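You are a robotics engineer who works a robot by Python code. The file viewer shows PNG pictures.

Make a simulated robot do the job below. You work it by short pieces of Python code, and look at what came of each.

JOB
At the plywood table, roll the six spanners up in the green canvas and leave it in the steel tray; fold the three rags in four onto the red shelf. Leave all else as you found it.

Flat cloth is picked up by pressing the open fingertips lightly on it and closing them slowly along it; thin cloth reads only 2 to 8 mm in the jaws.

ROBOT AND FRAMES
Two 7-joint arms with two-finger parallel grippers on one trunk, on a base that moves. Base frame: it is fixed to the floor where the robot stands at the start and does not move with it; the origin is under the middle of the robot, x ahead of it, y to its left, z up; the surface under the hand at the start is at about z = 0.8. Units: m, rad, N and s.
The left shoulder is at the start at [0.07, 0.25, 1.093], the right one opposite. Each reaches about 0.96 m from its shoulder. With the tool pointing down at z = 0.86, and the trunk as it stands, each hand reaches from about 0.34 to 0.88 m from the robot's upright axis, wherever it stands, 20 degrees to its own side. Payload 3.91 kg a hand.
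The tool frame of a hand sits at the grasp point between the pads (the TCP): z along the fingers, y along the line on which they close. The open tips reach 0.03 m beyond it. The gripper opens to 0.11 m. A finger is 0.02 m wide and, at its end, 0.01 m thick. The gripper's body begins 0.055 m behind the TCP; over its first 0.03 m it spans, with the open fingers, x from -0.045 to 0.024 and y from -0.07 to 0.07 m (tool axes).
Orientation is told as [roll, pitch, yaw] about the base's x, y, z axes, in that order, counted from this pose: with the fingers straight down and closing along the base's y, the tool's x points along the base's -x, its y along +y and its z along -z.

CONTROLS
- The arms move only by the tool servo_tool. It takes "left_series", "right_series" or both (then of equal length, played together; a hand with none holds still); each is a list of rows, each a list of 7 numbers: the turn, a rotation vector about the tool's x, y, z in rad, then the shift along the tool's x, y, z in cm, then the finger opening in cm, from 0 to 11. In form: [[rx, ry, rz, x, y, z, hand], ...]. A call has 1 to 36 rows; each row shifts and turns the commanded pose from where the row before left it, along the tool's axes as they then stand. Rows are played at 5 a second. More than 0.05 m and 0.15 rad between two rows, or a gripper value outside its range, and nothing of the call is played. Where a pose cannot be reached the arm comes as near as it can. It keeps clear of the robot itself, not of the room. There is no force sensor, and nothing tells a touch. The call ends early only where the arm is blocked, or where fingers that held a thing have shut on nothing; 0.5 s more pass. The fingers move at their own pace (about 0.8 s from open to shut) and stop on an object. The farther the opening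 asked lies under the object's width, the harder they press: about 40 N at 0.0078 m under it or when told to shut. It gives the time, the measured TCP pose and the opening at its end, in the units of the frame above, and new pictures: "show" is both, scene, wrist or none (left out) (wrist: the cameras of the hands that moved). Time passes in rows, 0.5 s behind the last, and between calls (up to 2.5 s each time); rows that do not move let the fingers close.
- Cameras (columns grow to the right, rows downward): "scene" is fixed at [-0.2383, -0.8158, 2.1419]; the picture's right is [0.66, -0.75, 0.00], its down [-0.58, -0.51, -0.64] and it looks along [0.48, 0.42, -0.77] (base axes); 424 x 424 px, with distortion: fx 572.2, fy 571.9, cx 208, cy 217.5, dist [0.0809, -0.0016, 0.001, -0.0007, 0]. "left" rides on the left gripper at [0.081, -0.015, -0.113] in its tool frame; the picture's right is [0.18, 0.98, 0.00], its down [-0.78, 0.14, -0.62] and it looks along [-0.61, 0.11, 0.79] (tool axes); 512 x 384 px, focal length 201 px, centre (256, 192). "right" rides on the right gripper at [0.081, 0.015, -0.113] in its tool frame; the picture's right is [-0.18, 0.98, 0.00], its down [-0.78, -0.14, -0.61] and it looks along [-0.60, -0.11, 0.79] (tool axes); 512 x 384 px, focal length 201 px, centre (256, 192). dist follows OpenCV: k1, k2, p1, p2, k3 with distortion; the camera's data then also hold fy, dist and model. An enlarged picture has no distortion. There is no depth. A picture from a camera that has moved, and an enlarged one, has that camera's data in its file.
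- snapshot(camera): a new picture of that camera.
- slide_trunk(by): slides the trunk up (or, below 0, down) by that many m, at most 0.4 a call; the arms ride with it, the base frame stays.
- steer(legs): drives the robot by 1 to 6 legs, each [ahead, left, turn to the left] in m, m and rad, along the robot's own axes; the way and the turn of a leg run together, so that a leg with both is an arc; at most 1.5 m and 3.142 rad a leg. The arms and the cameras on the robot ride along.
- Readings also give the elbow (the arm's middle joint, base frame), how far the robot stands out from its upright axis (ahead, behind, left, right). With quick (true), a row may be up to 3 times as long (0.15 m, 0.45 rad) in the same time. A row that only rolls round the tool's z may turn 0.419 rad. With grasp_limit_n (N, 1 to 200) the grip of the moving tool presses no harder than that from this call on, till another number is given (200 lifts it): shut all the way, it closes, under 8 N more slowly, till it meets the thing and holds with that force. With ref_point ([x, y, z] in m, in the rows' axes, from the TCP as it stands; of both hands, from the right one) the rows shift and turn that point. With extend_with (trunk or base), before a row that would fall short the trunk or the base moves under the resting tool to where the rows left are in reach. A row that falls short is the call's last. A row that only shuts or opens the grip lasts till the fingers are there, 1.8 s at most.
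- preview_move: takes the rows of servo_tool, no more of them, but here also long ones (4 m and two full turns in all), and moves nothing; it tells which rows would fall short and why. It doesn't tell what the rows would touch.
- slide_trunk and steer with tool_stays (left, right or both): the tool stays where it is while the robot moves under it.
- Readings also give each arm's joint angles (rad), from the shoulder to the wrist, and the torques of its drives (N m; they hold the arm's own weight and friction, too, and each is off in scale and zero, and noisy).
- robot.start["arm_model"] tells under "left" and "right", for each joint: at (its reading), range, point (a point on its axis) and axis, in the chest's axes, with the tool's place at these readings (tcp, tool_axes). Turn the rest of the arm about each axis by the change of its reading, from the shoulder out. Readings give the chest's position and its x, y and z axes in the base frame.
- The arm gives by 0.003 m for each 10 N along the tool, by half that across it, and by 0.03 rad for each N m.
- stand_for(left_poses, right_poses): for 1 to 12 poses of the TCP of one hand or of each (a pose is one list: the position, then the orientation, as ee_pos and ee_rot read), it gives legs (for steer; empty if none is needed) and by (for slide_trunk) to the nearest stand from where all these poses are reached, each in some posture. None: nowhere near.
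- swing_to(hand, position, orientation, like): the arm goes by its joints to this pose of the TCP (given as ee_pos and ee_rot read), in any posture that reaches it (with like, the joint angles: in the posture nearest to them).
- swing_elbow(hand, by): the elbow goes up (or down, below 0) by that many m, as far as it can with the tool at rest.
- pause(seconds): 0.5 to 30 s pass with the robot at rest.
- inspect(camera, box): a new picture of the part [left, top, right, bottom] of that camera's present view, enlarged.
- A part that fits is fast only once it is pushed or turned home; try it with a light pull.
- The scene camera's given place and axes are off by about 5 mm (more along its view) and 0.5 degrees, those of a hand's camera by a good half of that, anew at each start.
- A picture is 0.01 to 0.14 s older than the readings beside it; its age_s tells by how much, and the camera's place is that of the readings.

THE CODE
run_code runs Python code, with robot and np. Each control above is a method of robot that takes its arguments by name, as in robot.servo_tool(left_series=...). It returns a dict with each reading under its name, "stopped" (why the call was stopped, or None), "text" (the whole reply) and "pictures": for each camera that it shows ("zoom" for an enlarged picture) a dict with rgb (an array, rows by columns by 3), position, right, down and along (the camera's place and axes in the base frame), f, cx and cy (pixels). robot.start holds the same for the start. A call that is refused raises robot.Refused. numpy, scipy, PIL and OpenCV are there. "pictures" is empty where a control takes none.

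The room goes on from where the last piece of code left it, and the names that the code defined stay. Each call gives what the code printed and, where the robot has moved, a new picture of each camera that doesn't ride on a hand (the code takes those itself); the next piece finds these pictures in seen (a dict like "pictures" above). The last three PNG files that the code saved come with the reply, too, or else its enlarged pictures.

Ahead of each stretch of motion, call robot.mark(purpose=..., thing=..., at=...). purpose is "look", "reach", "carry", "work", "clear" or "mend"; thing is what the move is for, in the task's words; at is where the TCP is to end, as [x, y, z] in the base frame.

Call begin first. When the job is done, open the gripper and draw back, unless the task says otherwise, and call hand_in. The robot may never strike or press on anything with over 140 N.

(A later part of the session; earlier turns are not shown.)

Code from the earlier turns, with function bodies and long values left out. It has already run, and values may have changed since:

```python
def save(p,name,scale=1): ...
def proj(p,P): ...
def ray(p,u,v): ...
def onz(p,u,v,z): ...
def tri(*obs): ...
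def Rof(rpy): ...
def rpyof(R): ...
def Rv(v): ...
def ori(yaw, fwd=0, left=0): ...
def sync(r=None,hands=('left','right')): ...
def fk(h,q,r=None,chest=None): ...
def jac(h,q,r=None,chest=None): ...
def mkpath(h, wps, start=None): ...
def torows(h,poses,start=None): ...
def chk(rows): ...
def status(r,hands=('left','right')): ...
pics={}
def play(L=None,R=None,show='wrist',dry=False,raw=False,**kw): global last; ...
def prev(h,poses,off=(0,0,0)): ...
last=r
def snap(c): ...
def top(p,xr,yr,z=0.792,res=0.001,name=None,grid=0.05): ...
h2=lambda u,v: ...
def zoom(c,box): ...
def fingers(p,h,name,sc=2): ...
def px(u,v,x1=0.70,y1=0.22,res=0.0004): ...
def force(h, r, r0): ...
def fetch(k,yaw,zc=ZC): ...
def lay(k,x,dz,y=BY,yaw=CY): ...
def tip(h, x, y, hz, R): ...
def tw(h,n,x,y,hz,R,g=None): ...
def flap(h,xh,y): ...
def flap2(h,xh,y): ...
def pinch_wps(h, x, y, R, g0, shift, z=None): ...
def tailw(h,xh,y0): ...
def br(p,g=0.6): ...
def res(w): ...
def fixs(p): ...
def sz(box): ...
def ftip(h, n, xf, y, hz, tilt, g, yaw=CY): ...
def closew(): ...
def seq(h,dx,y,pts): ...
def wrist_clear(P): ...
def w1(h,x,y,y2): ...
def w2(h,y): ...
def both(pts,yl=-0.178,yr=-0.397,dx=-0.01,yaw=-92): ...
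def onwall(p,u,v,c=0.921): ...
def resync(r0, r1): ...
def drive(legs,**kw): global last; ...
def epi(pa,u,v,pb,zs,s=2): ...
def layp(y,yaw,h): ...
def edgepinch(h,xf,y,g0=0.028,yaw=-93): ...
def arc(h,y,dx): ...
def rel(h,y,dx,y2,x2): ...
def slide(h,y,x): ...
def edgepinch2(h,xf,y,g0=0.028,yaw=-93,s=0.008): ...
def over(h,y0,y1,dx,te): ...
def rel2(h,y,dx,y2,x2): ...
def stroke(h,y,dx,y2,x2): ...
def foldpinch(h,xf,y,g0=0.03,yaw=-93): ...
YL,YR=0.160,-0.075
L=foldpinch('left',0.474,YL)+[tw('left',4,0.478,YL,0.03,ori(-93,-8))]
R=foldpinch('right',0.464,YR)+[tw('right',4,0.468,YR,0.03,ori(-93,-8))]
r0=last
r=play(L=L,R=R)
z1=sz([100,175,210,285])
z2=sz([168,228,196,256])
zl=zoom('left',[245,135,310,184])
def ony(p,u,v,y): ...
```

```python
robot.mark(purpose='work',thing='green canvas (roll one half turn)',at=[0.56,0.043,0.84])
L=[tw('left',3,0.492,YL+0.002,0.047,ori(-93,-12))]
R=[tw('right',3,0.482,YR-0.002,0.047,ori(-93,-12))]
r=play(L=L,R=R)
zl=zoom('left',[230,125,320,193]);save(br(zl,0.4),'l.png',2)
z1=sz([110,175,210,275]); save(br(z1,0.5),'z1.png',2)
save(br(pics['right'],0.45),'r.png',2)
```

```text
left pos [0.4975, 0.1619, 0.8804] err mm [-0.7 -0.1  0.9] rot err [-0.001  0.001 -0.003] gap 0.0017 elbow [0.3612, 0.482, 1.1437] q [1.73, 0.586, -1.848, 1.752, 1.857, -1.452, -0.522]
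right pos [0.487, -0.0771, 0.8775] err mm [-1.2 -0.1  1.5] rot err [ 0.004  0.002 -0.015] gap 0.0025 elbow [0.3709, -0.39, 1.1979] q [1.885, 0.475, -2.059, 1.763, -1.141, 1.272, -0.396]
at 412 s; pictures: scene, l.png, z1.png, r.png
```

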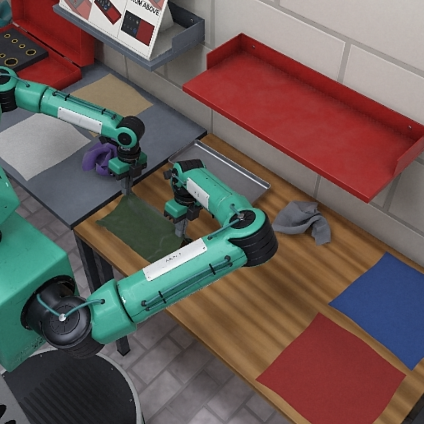

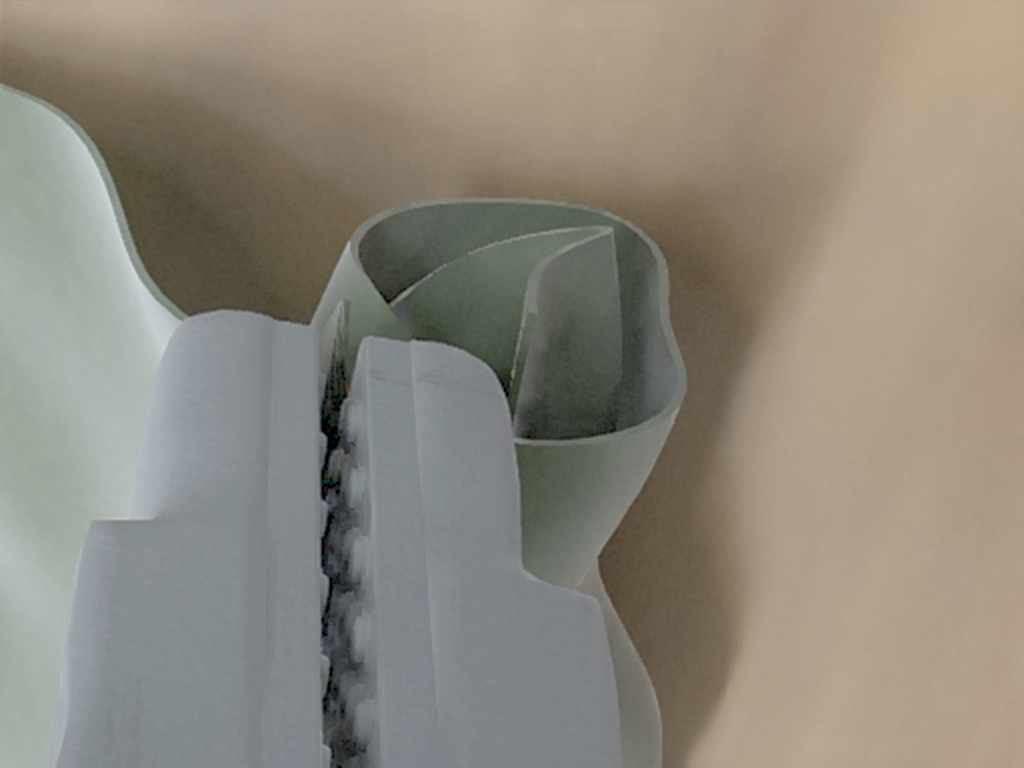

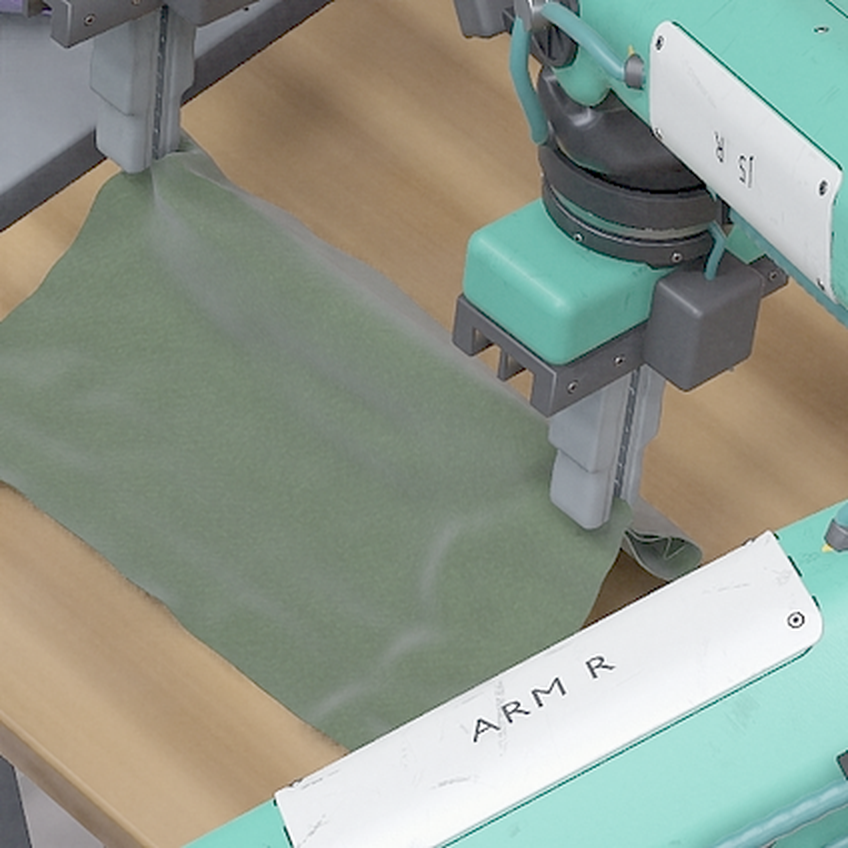

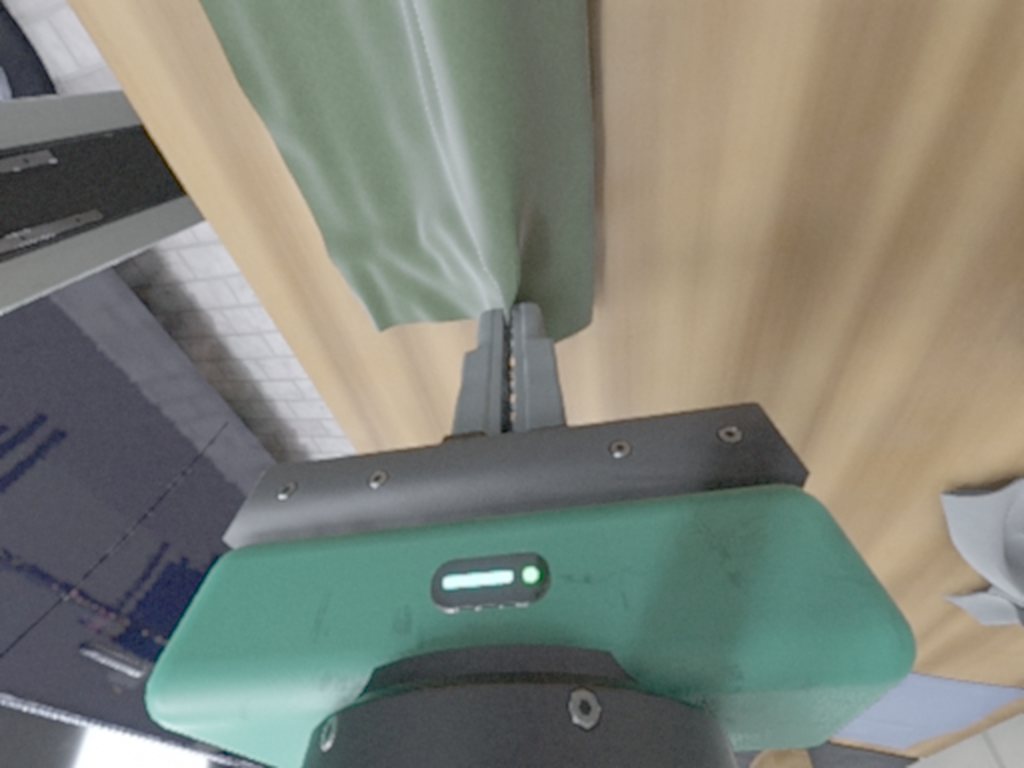

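```python
for y in (0.165,0.172,0.18):
  print(y,[ony(zl,u/2,v/2,y).round(3)[[0,2]].tolist() for u,v in [(480,200),(355,240),(412,335),(612,230),(685,390),(515,440),(345,300),(365,340)]])
z2=sz([176,228,200,252]); save(br(z2,0.35),'z2.png',2)
save(br(zoom('left',[200,100,360,220]),0.4),'l.png',2)
print(force('left',last,r0),force('right',last,r0))
```

```text
0.165 [[0.498, 0.812], [0.49, 0.825], [0.497, 0.839], [0.51, 0.813], [0.518, 0.838], [0.507, 0.851], [0.491, 0.835], [0.494, 0.841]]
0.172 [[0.499, 0.828], [0.492, 0.84], [0.498, 0.853], [0.51, 0.829], [0.517, 0.852], [0.507, 0.864], [0.493, 0.849], [0.495, 0.855]]
0.18 [[0.501, 0.847], [0.494, 0.857], [0.5, 0.868], [0.51, 0.847], [0.516, 0.868], [0.507, 0.878], [0.495, 0.866], [0.497, 0.87]]
[-2.7  2.6  7.7] [-0.8 -3.1  5.4]
at 412 s; pictures: z2.png, l.png
```

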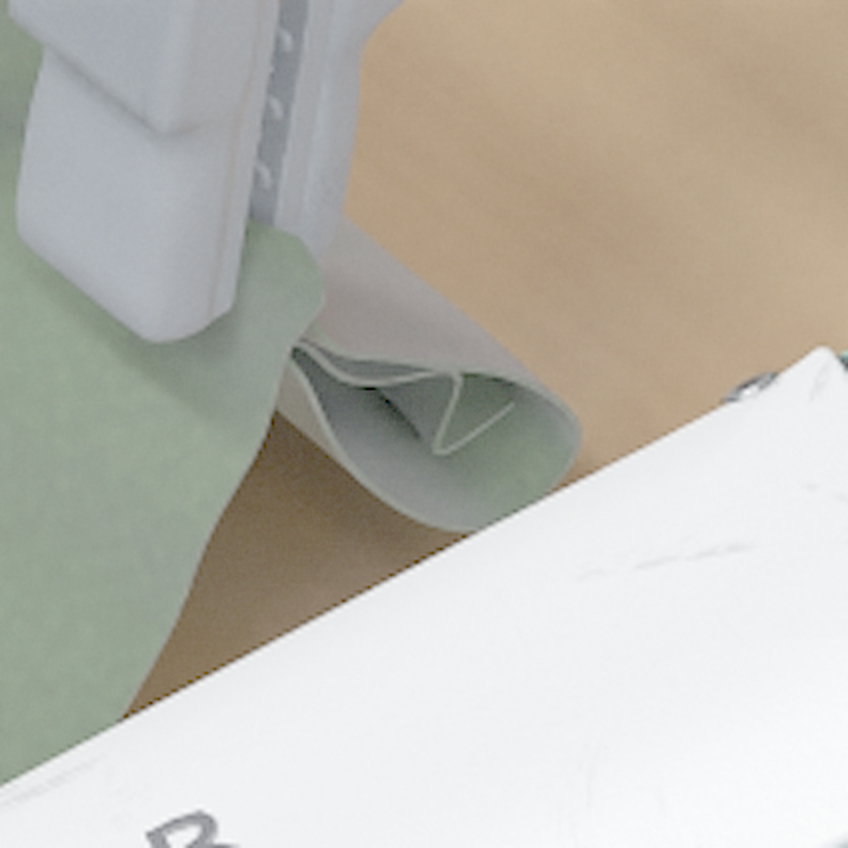

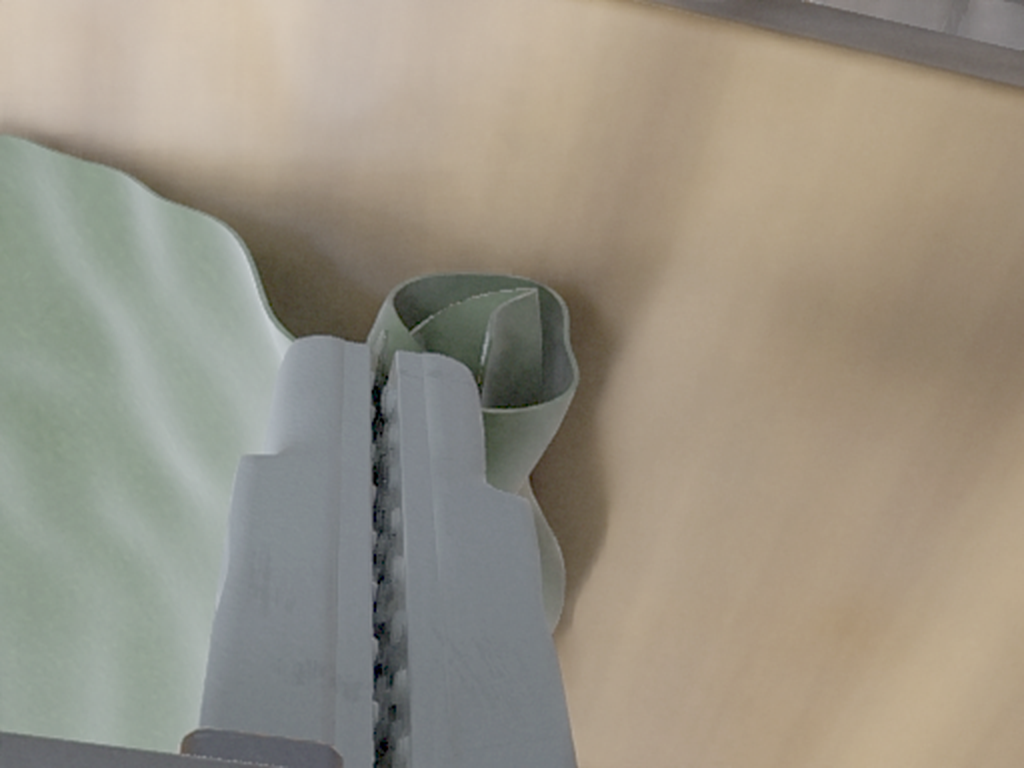

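```python
def flipw(h,y,dx):
    return [tw(h,3,0.52+dx,y,0.054,ori(-93,-22)),tw(h,3,0.552+dx,y,0.042,ori(-93,-34)),tw(h,3,0.572+dx,y,0.018,ori(-93,-42))]
L=flipw('left',YL-0.001,0);R=flipw('right',YR-0.005,-0.011)
r=play(L=L,R=R,dry=True)
if 'every row' in r['text']:
    r=play(L=L,R=R)
    zl=zoom('left',[170,100,330,220]);save(br(zl,0.4),'l.png',2)
    z1=sz([110,165,220,275]); save(br(z1,0.5),'z1.png',2)
    save(br(pics['right'],0.45),'r.png',2)
```

```text
9 {'left_series': (np.float64(0.07), np.float64(1.45)), 'right_series': (np.float64(0.07), np.float64(1.46))}
every row is in reach
left pos [0.5916, 0.159, 0.845] err mm [-0.5  0.   1.5] rot err [ 0.004 -0.004  0.001] gap 0.0017 elbow [0.4129, 0.3579, 1.0762] q [1.539, 0.253, -1.847, 0.911, 2.157, -1.916, -0.956]
right pos [0.5798, -0.0811, 0.841] err mm [-1.3 -1.1  1. ] rot err [ 0.002 -0.001 -0.013] gap 0.0025 elbow [0.417, -0.2909, 1.101] q [1.611, 0.215, -2.019, 0.958, -0.817, 1.812, -0.843]
at 415 s; pictures: scene, l.png, z1.png, r.png
```

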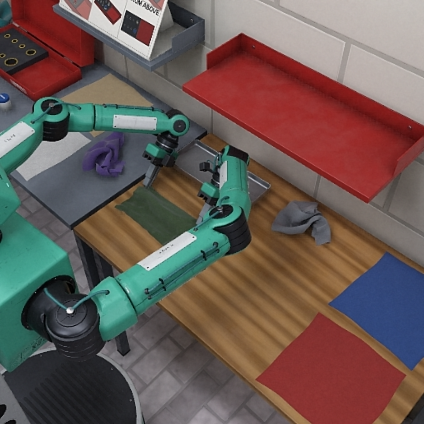

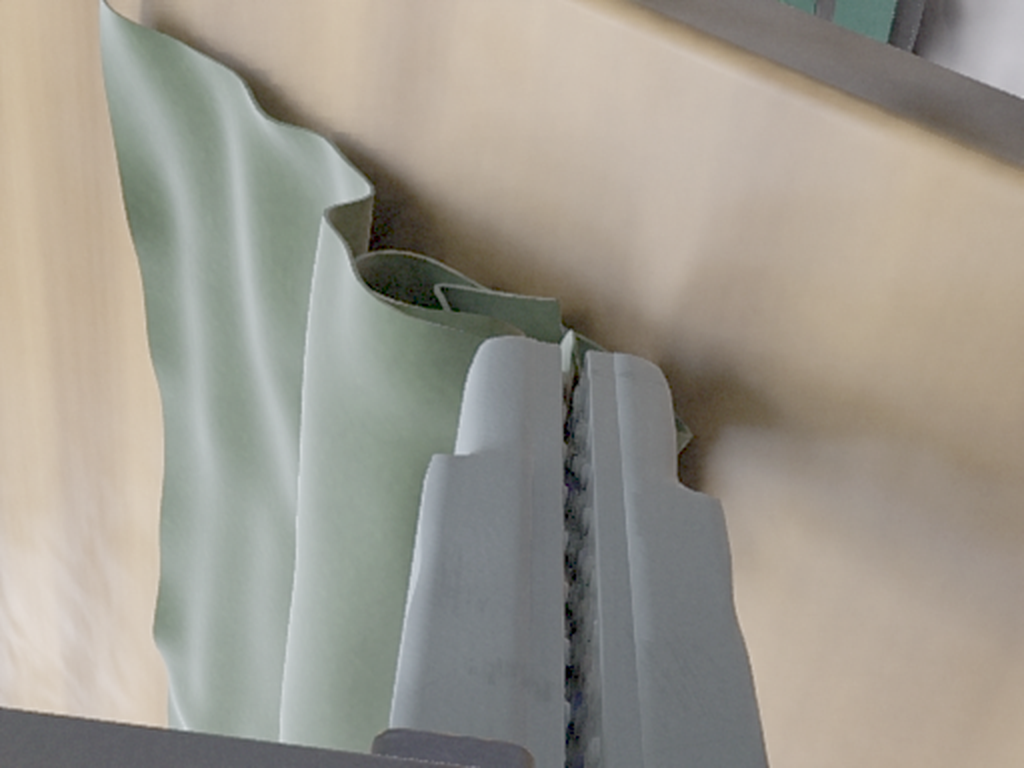

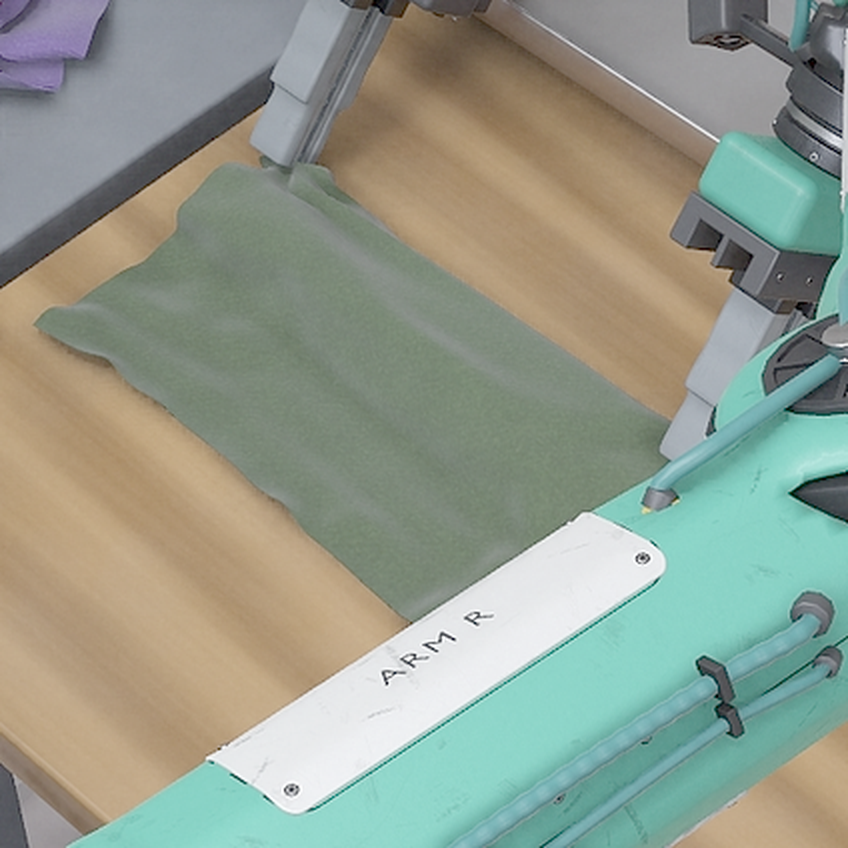

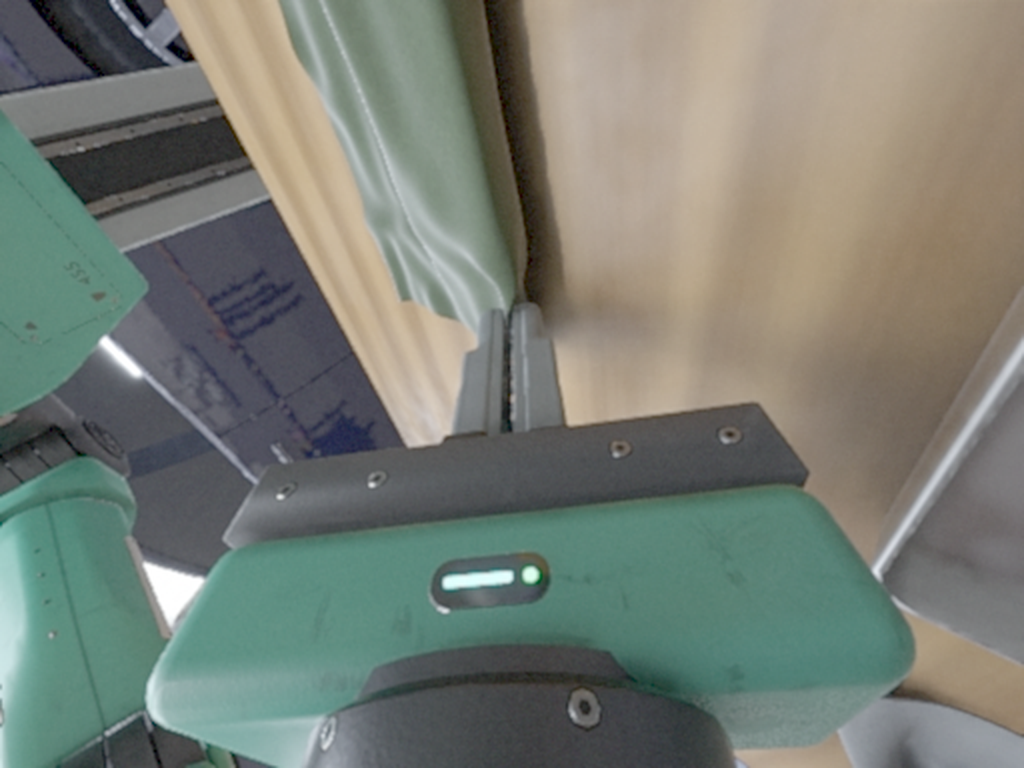

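```python
def rel3(h,y,dx,y2,x2):
    return [tw(h,2,0.576+dx,y,0.011,ori(-93,-42)),tw(h,2,0.578+dx,y,0.013,ori(-93,-42),0.016),tw(h,3,0.595+dx,y,0.045,ori(-93,-32),0.026),tw(h,5,x2,y2,0.055,ori(-93,0),0.034)]
robot.mark(purpose='reach',thing='green canvas (rear fold of the roll)',at=[0.52,0.04,0.885])
L=rel3('left',YL-0.001,0,0.157,0.522);R=rel3('right',YR-0.005,-0.011,-0.085,0.510)
r=play(L=L,R=R,dry=True)
if 'every row' in r['text']:
    r=play(L=L,R=R)
    zl=zoom('left',[190,100,350,220]);save(br(zl,0.4),'l.png',2)
    z1=sz([110,165,220,275]); save(br(z1,0.5),'z1.png',2)
    save(br(pics['right'],0.45),'r.png',2)
```

```text
12 {'left_series': (np.float64(0.112), np.float64(2.95)), 'right_series': (np.float64(0.112), np.float64(2.98))}
every row is in reach
left pos [0.5199, 0.1578, 0.8907] err mm [-2.1  0.8  2.5] rot err [-0.002 -0.002 -0.005] gap 0.0323 elbow [0.3571, 0.4829, 1.166] q [1.803, 0.586, -1.897, 1.81, 1.71, -1.333, -0.456]
right pos [0.5085, -0.0862, 0.8874] err mm [-1.5 -1.2  2.7] rot err [ 0.002  0.005 -0.009] gap 0.0325 elbow [0.359, -0.395, 1.2258] q [1.974, 0.485, -2.126, 1.829, -1.292, 1.15, -0.325]
at 418 s; pictures: scene, l.png, z1.png, r.png
```

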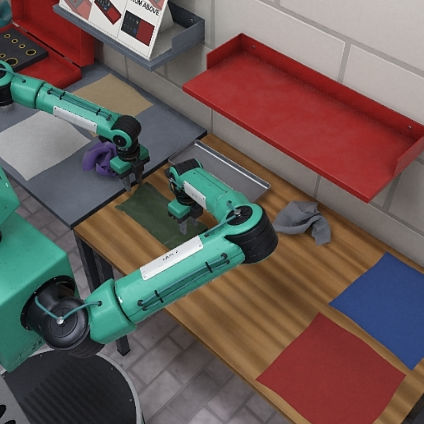

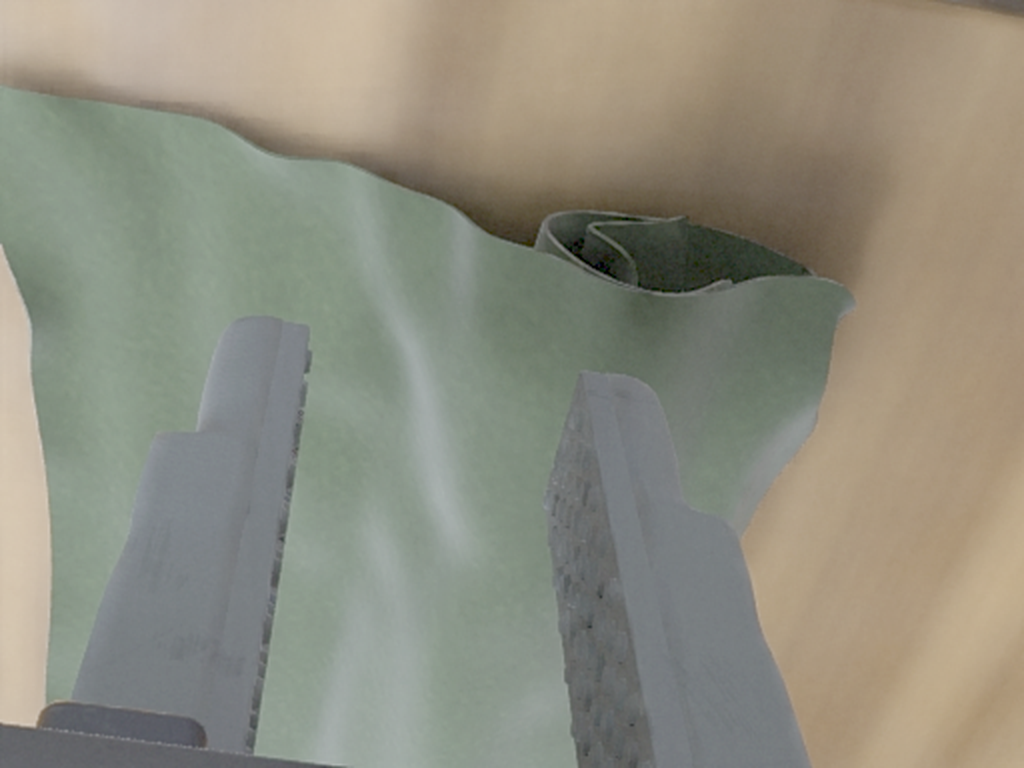

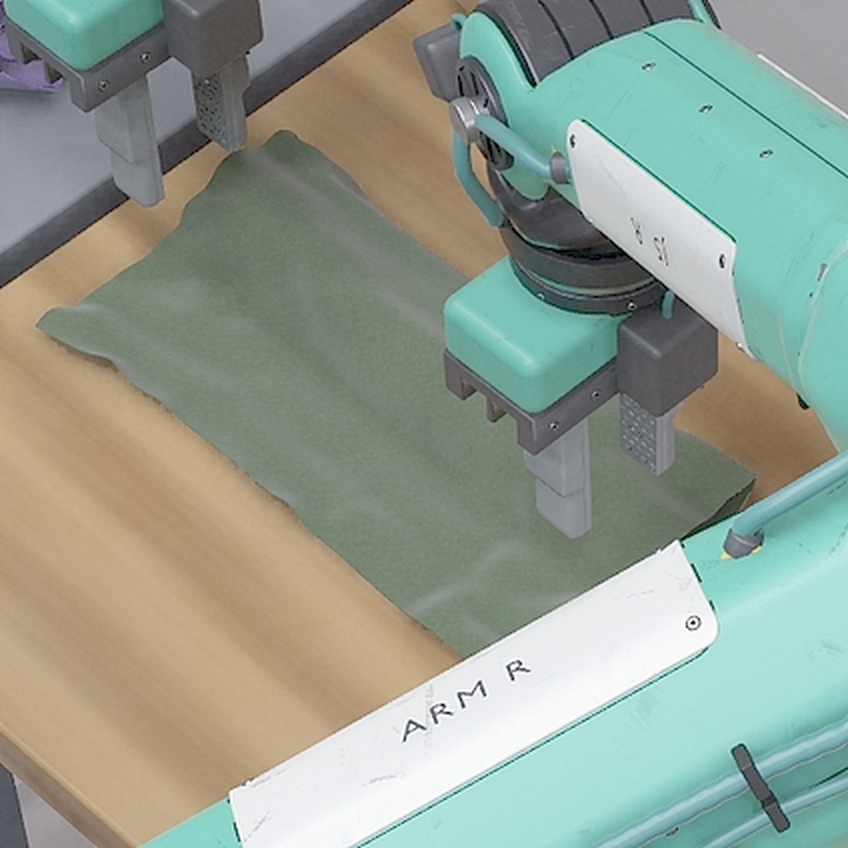

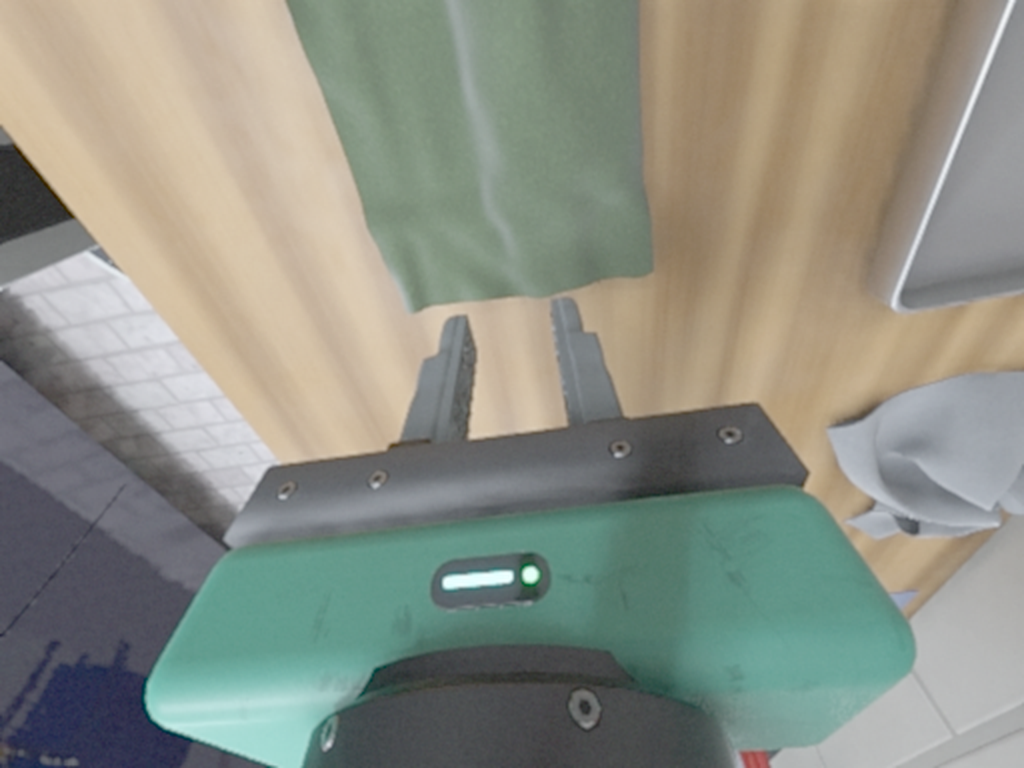

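```python
top(br(pics['left'],0.45),(0.43,0.61),(0.06,0.20),z=0.81,res=0.0002,name='t.png',grid=0.01)
top(br(pics['right'],0.45),(0.42,0.60),(-0.12,0.02),z=0.81,res=0.0002,name='t2.png',grid=0.01)
top(br(z1,0.45),(0.42,0.62),(-0.13,0.21),z=0.81,res=0.0004,name='t0.png',grid=0.02)
print(tri((pics['right'],326,136),(z1,377,238)))
```

```text
(array([ 0.57695148, -0.09738866,  0.8152924 ]), [0.0030776362851185415, 0.003077636285118549])
at 418 s; pictures: t.png, t2.png, t0.png
```

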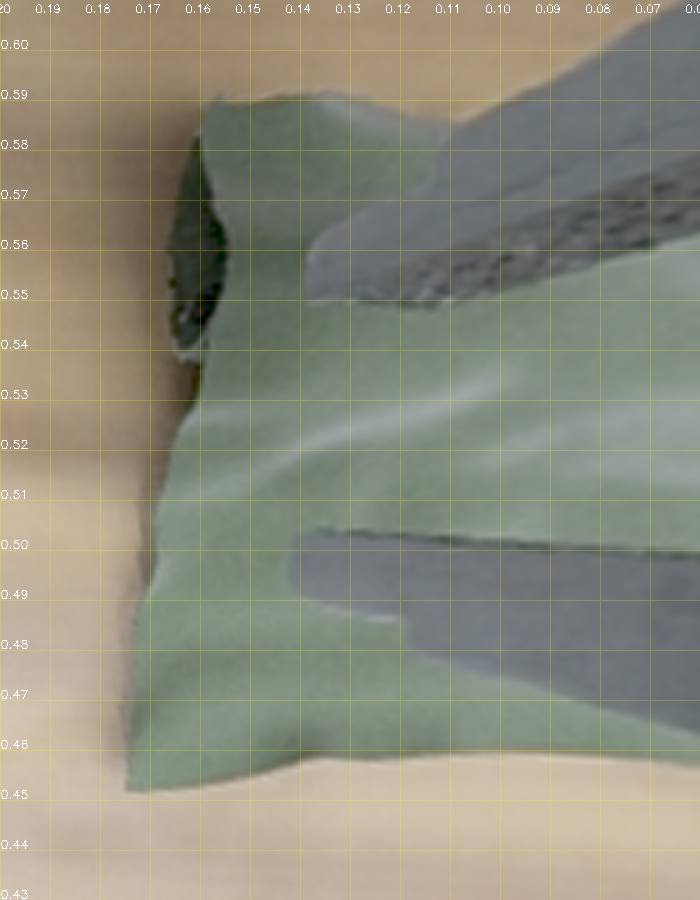

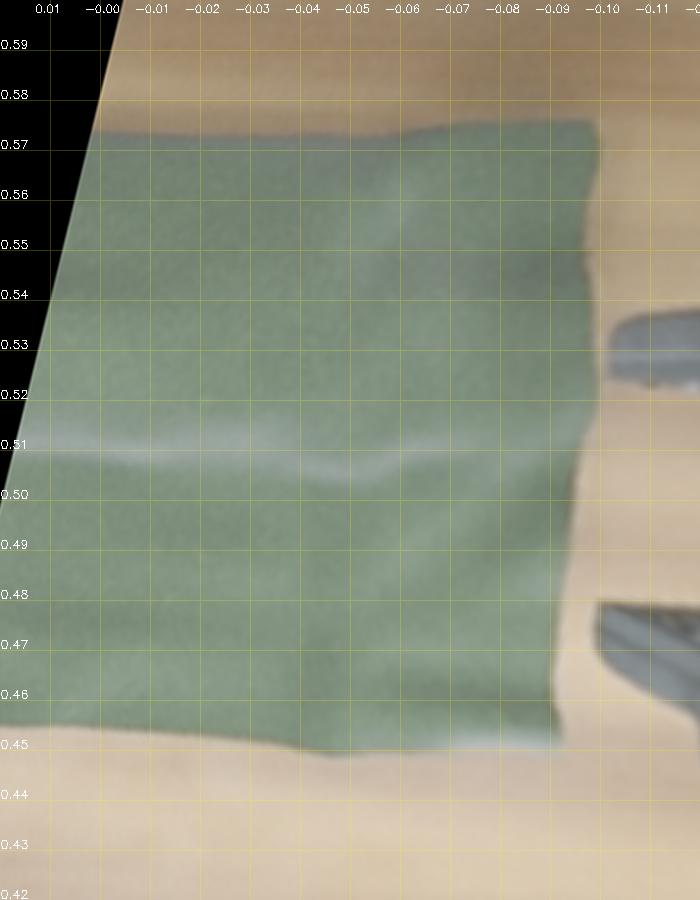

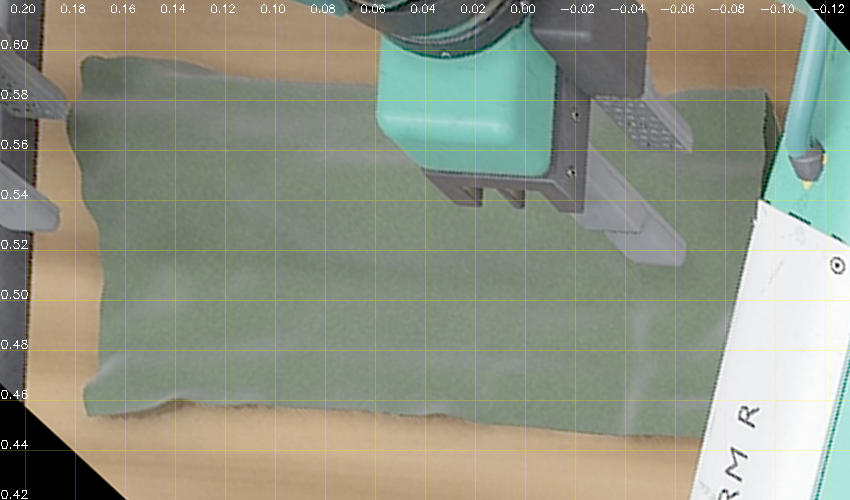

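```python
YL,YR=0.156,-0.080
L=foldpinch('left',0.560,YL,0.036)+[tw('left',4,0.560,YL,0.042,ori(-93,6))]
R=foldpinch('right',0.543,YR,0.038)+[tw('right',4,0.545,YR,0.042,ori(-93,6))]
for W in (L,R): W[2]=(6,)+W[2][1:]
r0=last
r=play(L=L,R=R)
print(force('left',r,r0),force('right',r,r0))
save(br(zoom('left',[196,100,336,205]),0.4),'l.png',2)
save(br(pics['right'],0.45),'r.png',2)
z1=sz([120,165,220,265]); save(br(z1,0.5),'z1.png',2)
```

```text
left pos [0.555, 0.1568, 0.8768] err mm [-1.9  0.8  1.8] rot err [ 0.002  0.003 -0.   ] gap 0.0032 elbow [0.3631, 0.473, 1.1621] q [1.785, 0.56, -1.922, 1.752, 1.611, -1.267, -0.456]
right pos [0.5404, -0.0813, 0.873] err mm [-1.5 -1.3  1.5] rot err [-0.     0.002 -0.01 ] gap 0.0034 elbow [0.3671, -0.3821, 1.222] q [1.955, 0.45, -2.154, 1.785, -1.403, 1.079, -0.288]
[ 2.7 -0.  -0.6] [ 0.9 -1.5  0.7]
at 424 s; pictures: scene, l.png, r.png, z1.png
```

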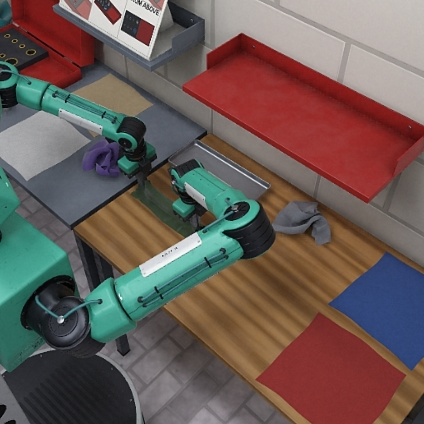

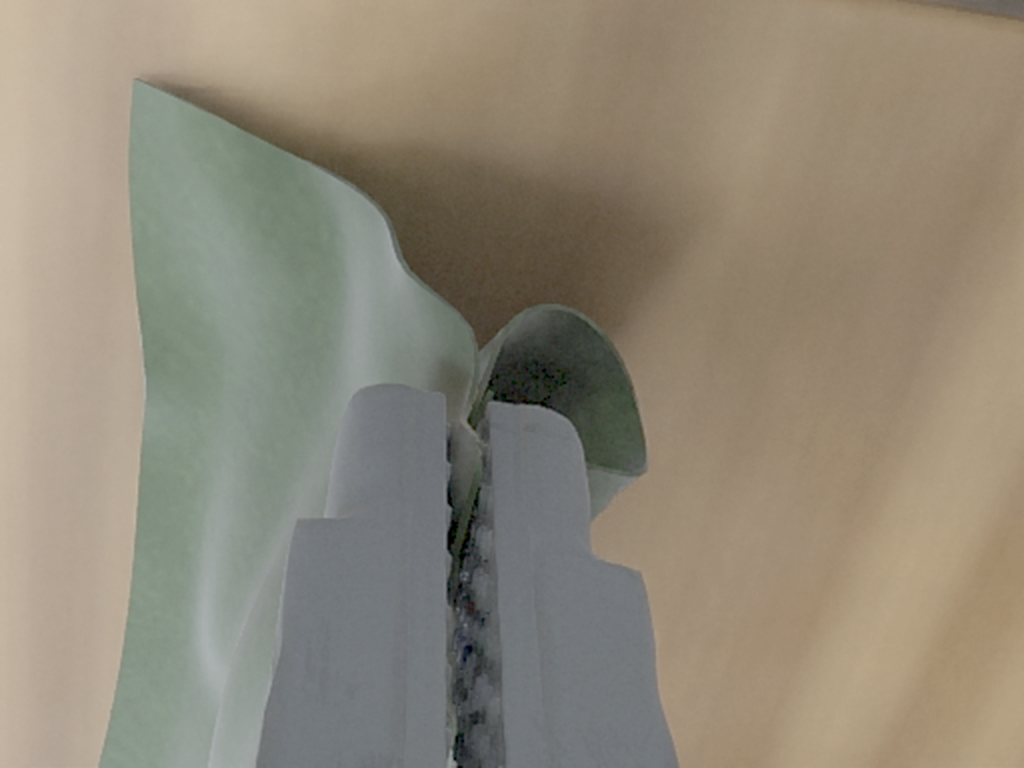

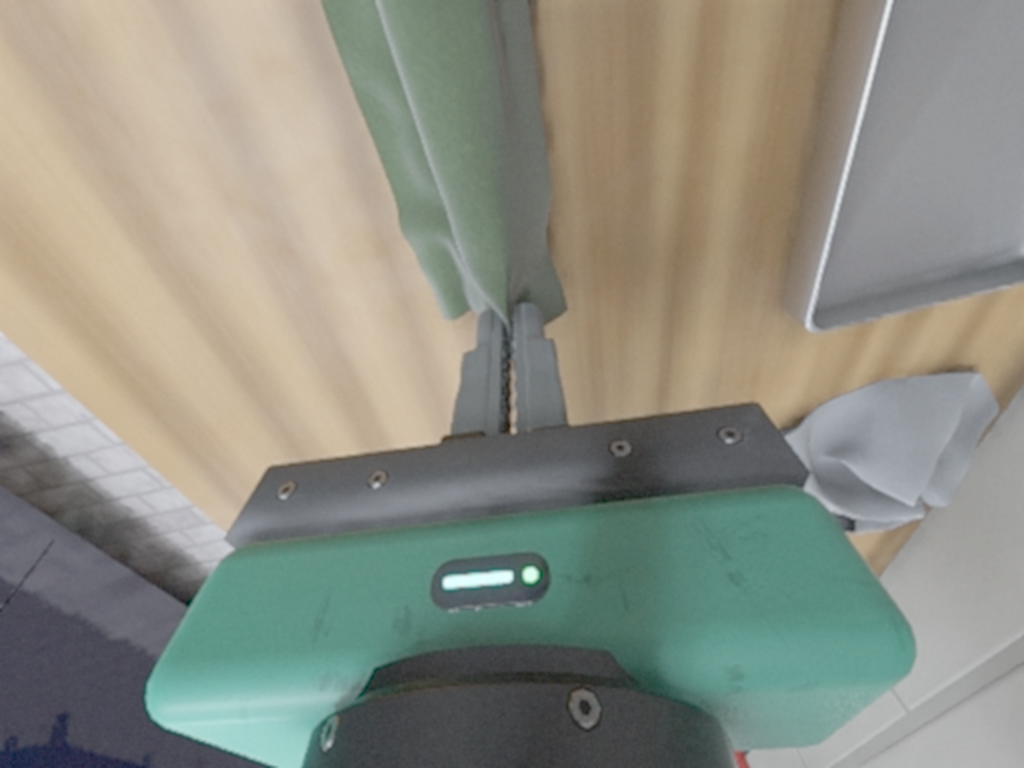

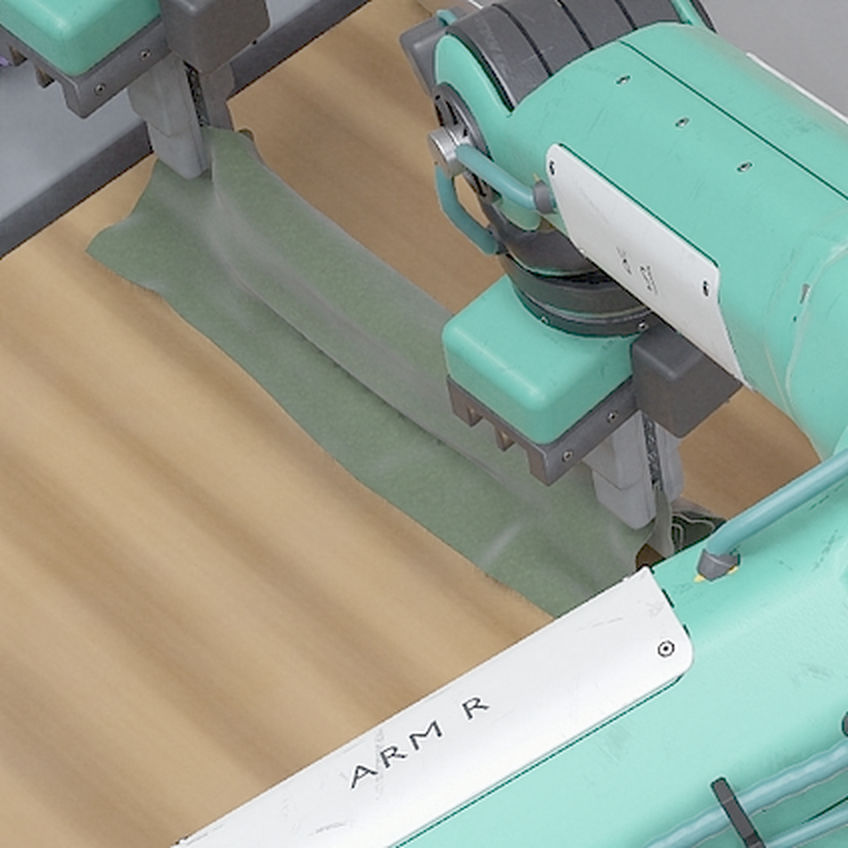

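```python
robot.mark(purpose='carry',thing='rolled canvas with the spanners',at=[0.72,0.024,0.85])
def cw(h,y,dx,pts): return [tw(h,n,x+dx,y,hz,ori(-93,t)) for n,x,hz,t in pts]
pts=[(4,0.585,0.082,22),(5,0.66,0.095,40)]
L=cw('left',0.149,0,pts);R=cw('right',-0.089,-0.013,pts)
print(wrist_clear(mkpath('left',L)))
r=play(L=L,R=R,dry=True)
if 'every row' in r['text']:
    r=play(L=L,R=R)
    save(br(pics['left'],0.45),'l.png',2)
    save(br(pics['right'],0.45),'r.png',2)
    z1=sz([130,130,260,260]); save(br(z1,0.5),'z1.png',2)
```

```text
0.09
9 {'left_series': (np.float64(0.07), np.float64(1.78)), 'right_series': (np.float64(0.07), np.float64(1.75))}
every row is in reach
left pos [0.6383, 0.1486, 0.9232] err mm [-2.4 -0.4  2. ] rot err [-0.001  0.001 -0.   ] gap 0.0032 elbow [0.3609, 0.47, 1.1809] q [1.845, 0.548, -1.981, 1.813, 1.0, -1.091, -0.136]
right pos [0.6262, -0.0911, 0.9184] err mm [-1.5 -2.1  0.7] rot err [ 0.005  0.009 -0.005] gap 0.0034 elbow [0.3576, -0.3921, 1.231] q [1.991, 0.476, -2.18, 1.848, -2.089, 0.974, 0.101]
at 427 s; pictures: scene, l.png, r.png, z1.png
```

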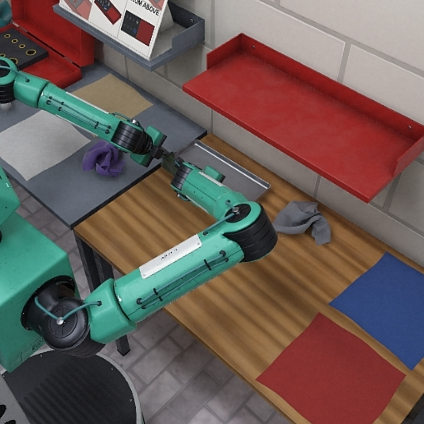

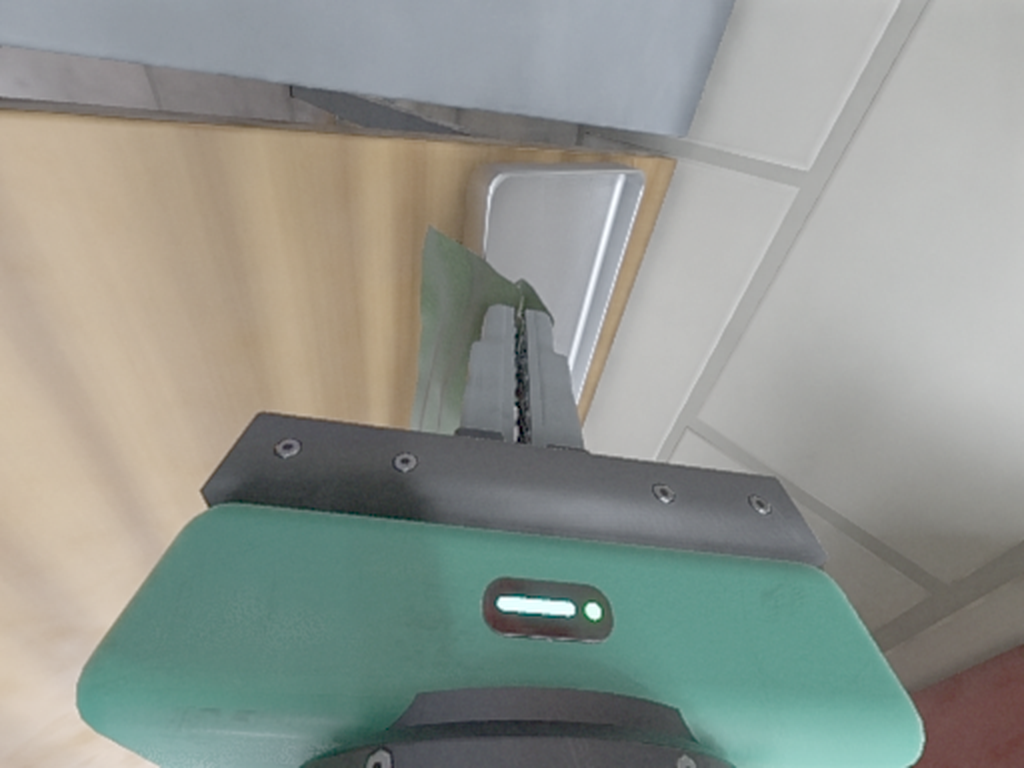

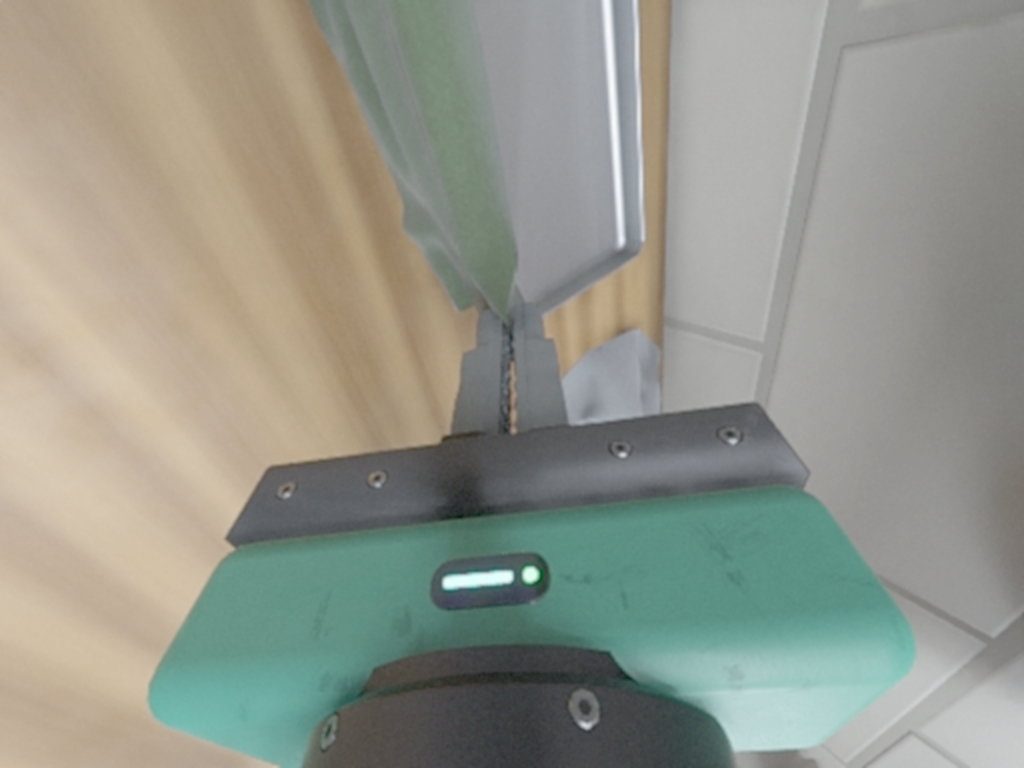

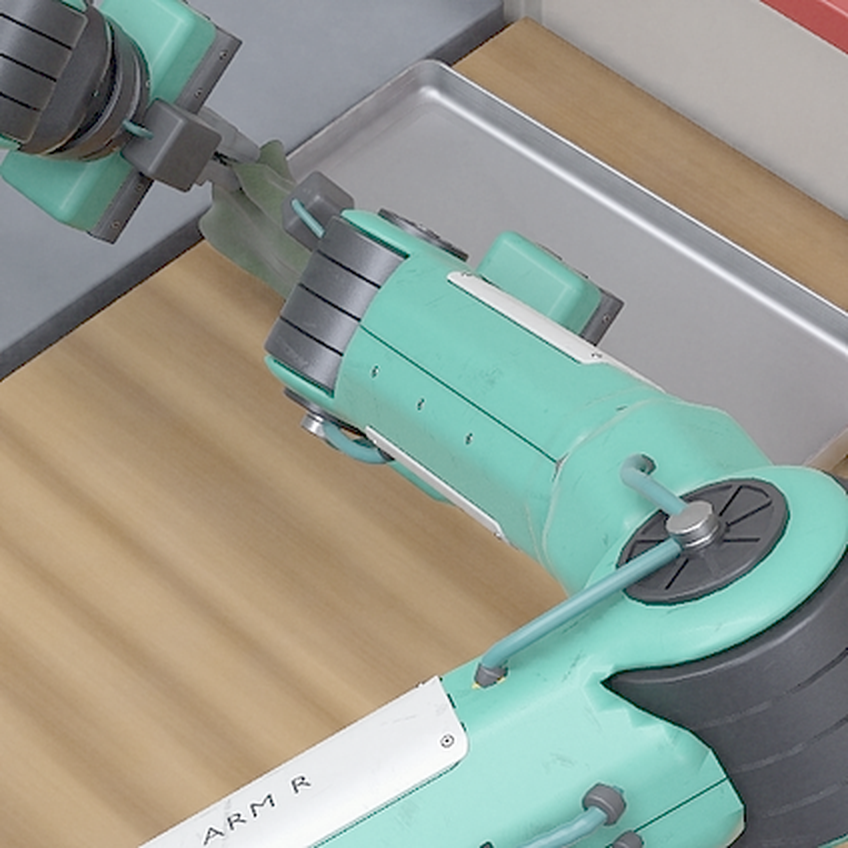

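```python
print(tri((pics['left'],215,113),(z1,100,114)))
for y in (0.155,0.165,0.175): print(ony(pics['left'],215,113,y).round(3))
for y in (-0.09,-0.10): print(ony(pics['right'],230,155,y).round(3))
print('tray',[onz(pics['left'],u/2,v/2,0.82).round(3) for u,v in [(492,180),(643,172),(565,170)]],[onz(pics['right'],u/2,v/2,0.82).round(3) for u,v in [(640,250),(545,312)]])
```

```text
(array([0.65608851, 0.17087715, 0.84300396]), [0.001580484856315632, 0.0015804848563156187])
[0.681 0.155 0.799]
[0.665 0.165 0.826]
[0.648 0.175 0.853]
[ 0.641 -0.09   0.861]
[ 0.65  -0.1    0.841]
tray [array([0.706, 0.183, 0.82 ]), array([0.844, 0.185, 0.82 ]), array([0.761, 0.187, 0.82 ])] [array([ 0.825, -0.143,  0.82 ]), array([ 0.72 , -0.144,  0.82 ])]
at 427 s; pictures: none, as the robot has not moved
```

```python
pts=[(6,0.785,0.086,42),(3,0.809,0.064,42),(2,0.802,0.053,42),(3,0.777,0.039,42),(3,0.756,0.023,42),(2,0.747,0.013,42)]
L=cw('left',0.141,0,pts);R=cw('right',-0.097,-0.012,pts)
print(wrist_clear(mkpath('left',L)))
r=play(L=L,R=R,dry=True)
if 'every row' in r['text']:
    r=play(L=L,R=R)
    save(br(zoom('left',[176,90,356,225]),0.45),'l.png',2)
    save(br(pics['right'],0.45),'r.png',2)
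    z1=sz([150,120,280,250]); save(br(z1,0.5),'z1.png',2)
```

```text
0.042
19 {'left_series': (np.float64(0.006), np.float64(2.8)), 'right_series': (np.float64(0.006), np.float64(2.83))}
every row is in reach
left pos [0.7257, 0.1416, 0.8404] err mm [-1.2  0.6  1.9] rot err [0.003 0.002 0.003] gap 0.0032 elbow [0.3942, 0.4223, 1.1211] q [1.667, 0.414, -2.005, 1.47, 0.908, -0.92, -0.201]
right pos [0.7125, -0.1001, 0.8356] err mm [-2.4 -3.1  0.6] rot err [ 0.003  0.004 -0.012] gap 0.0032 elbow [0.3912, -0.3692, 1.1501] q [1.751, 0.414, -2.147, 1.529, -2.218, 0.855, 0.019]
at 432 s; pictures: scene, l.png, r.png, z1.png
```

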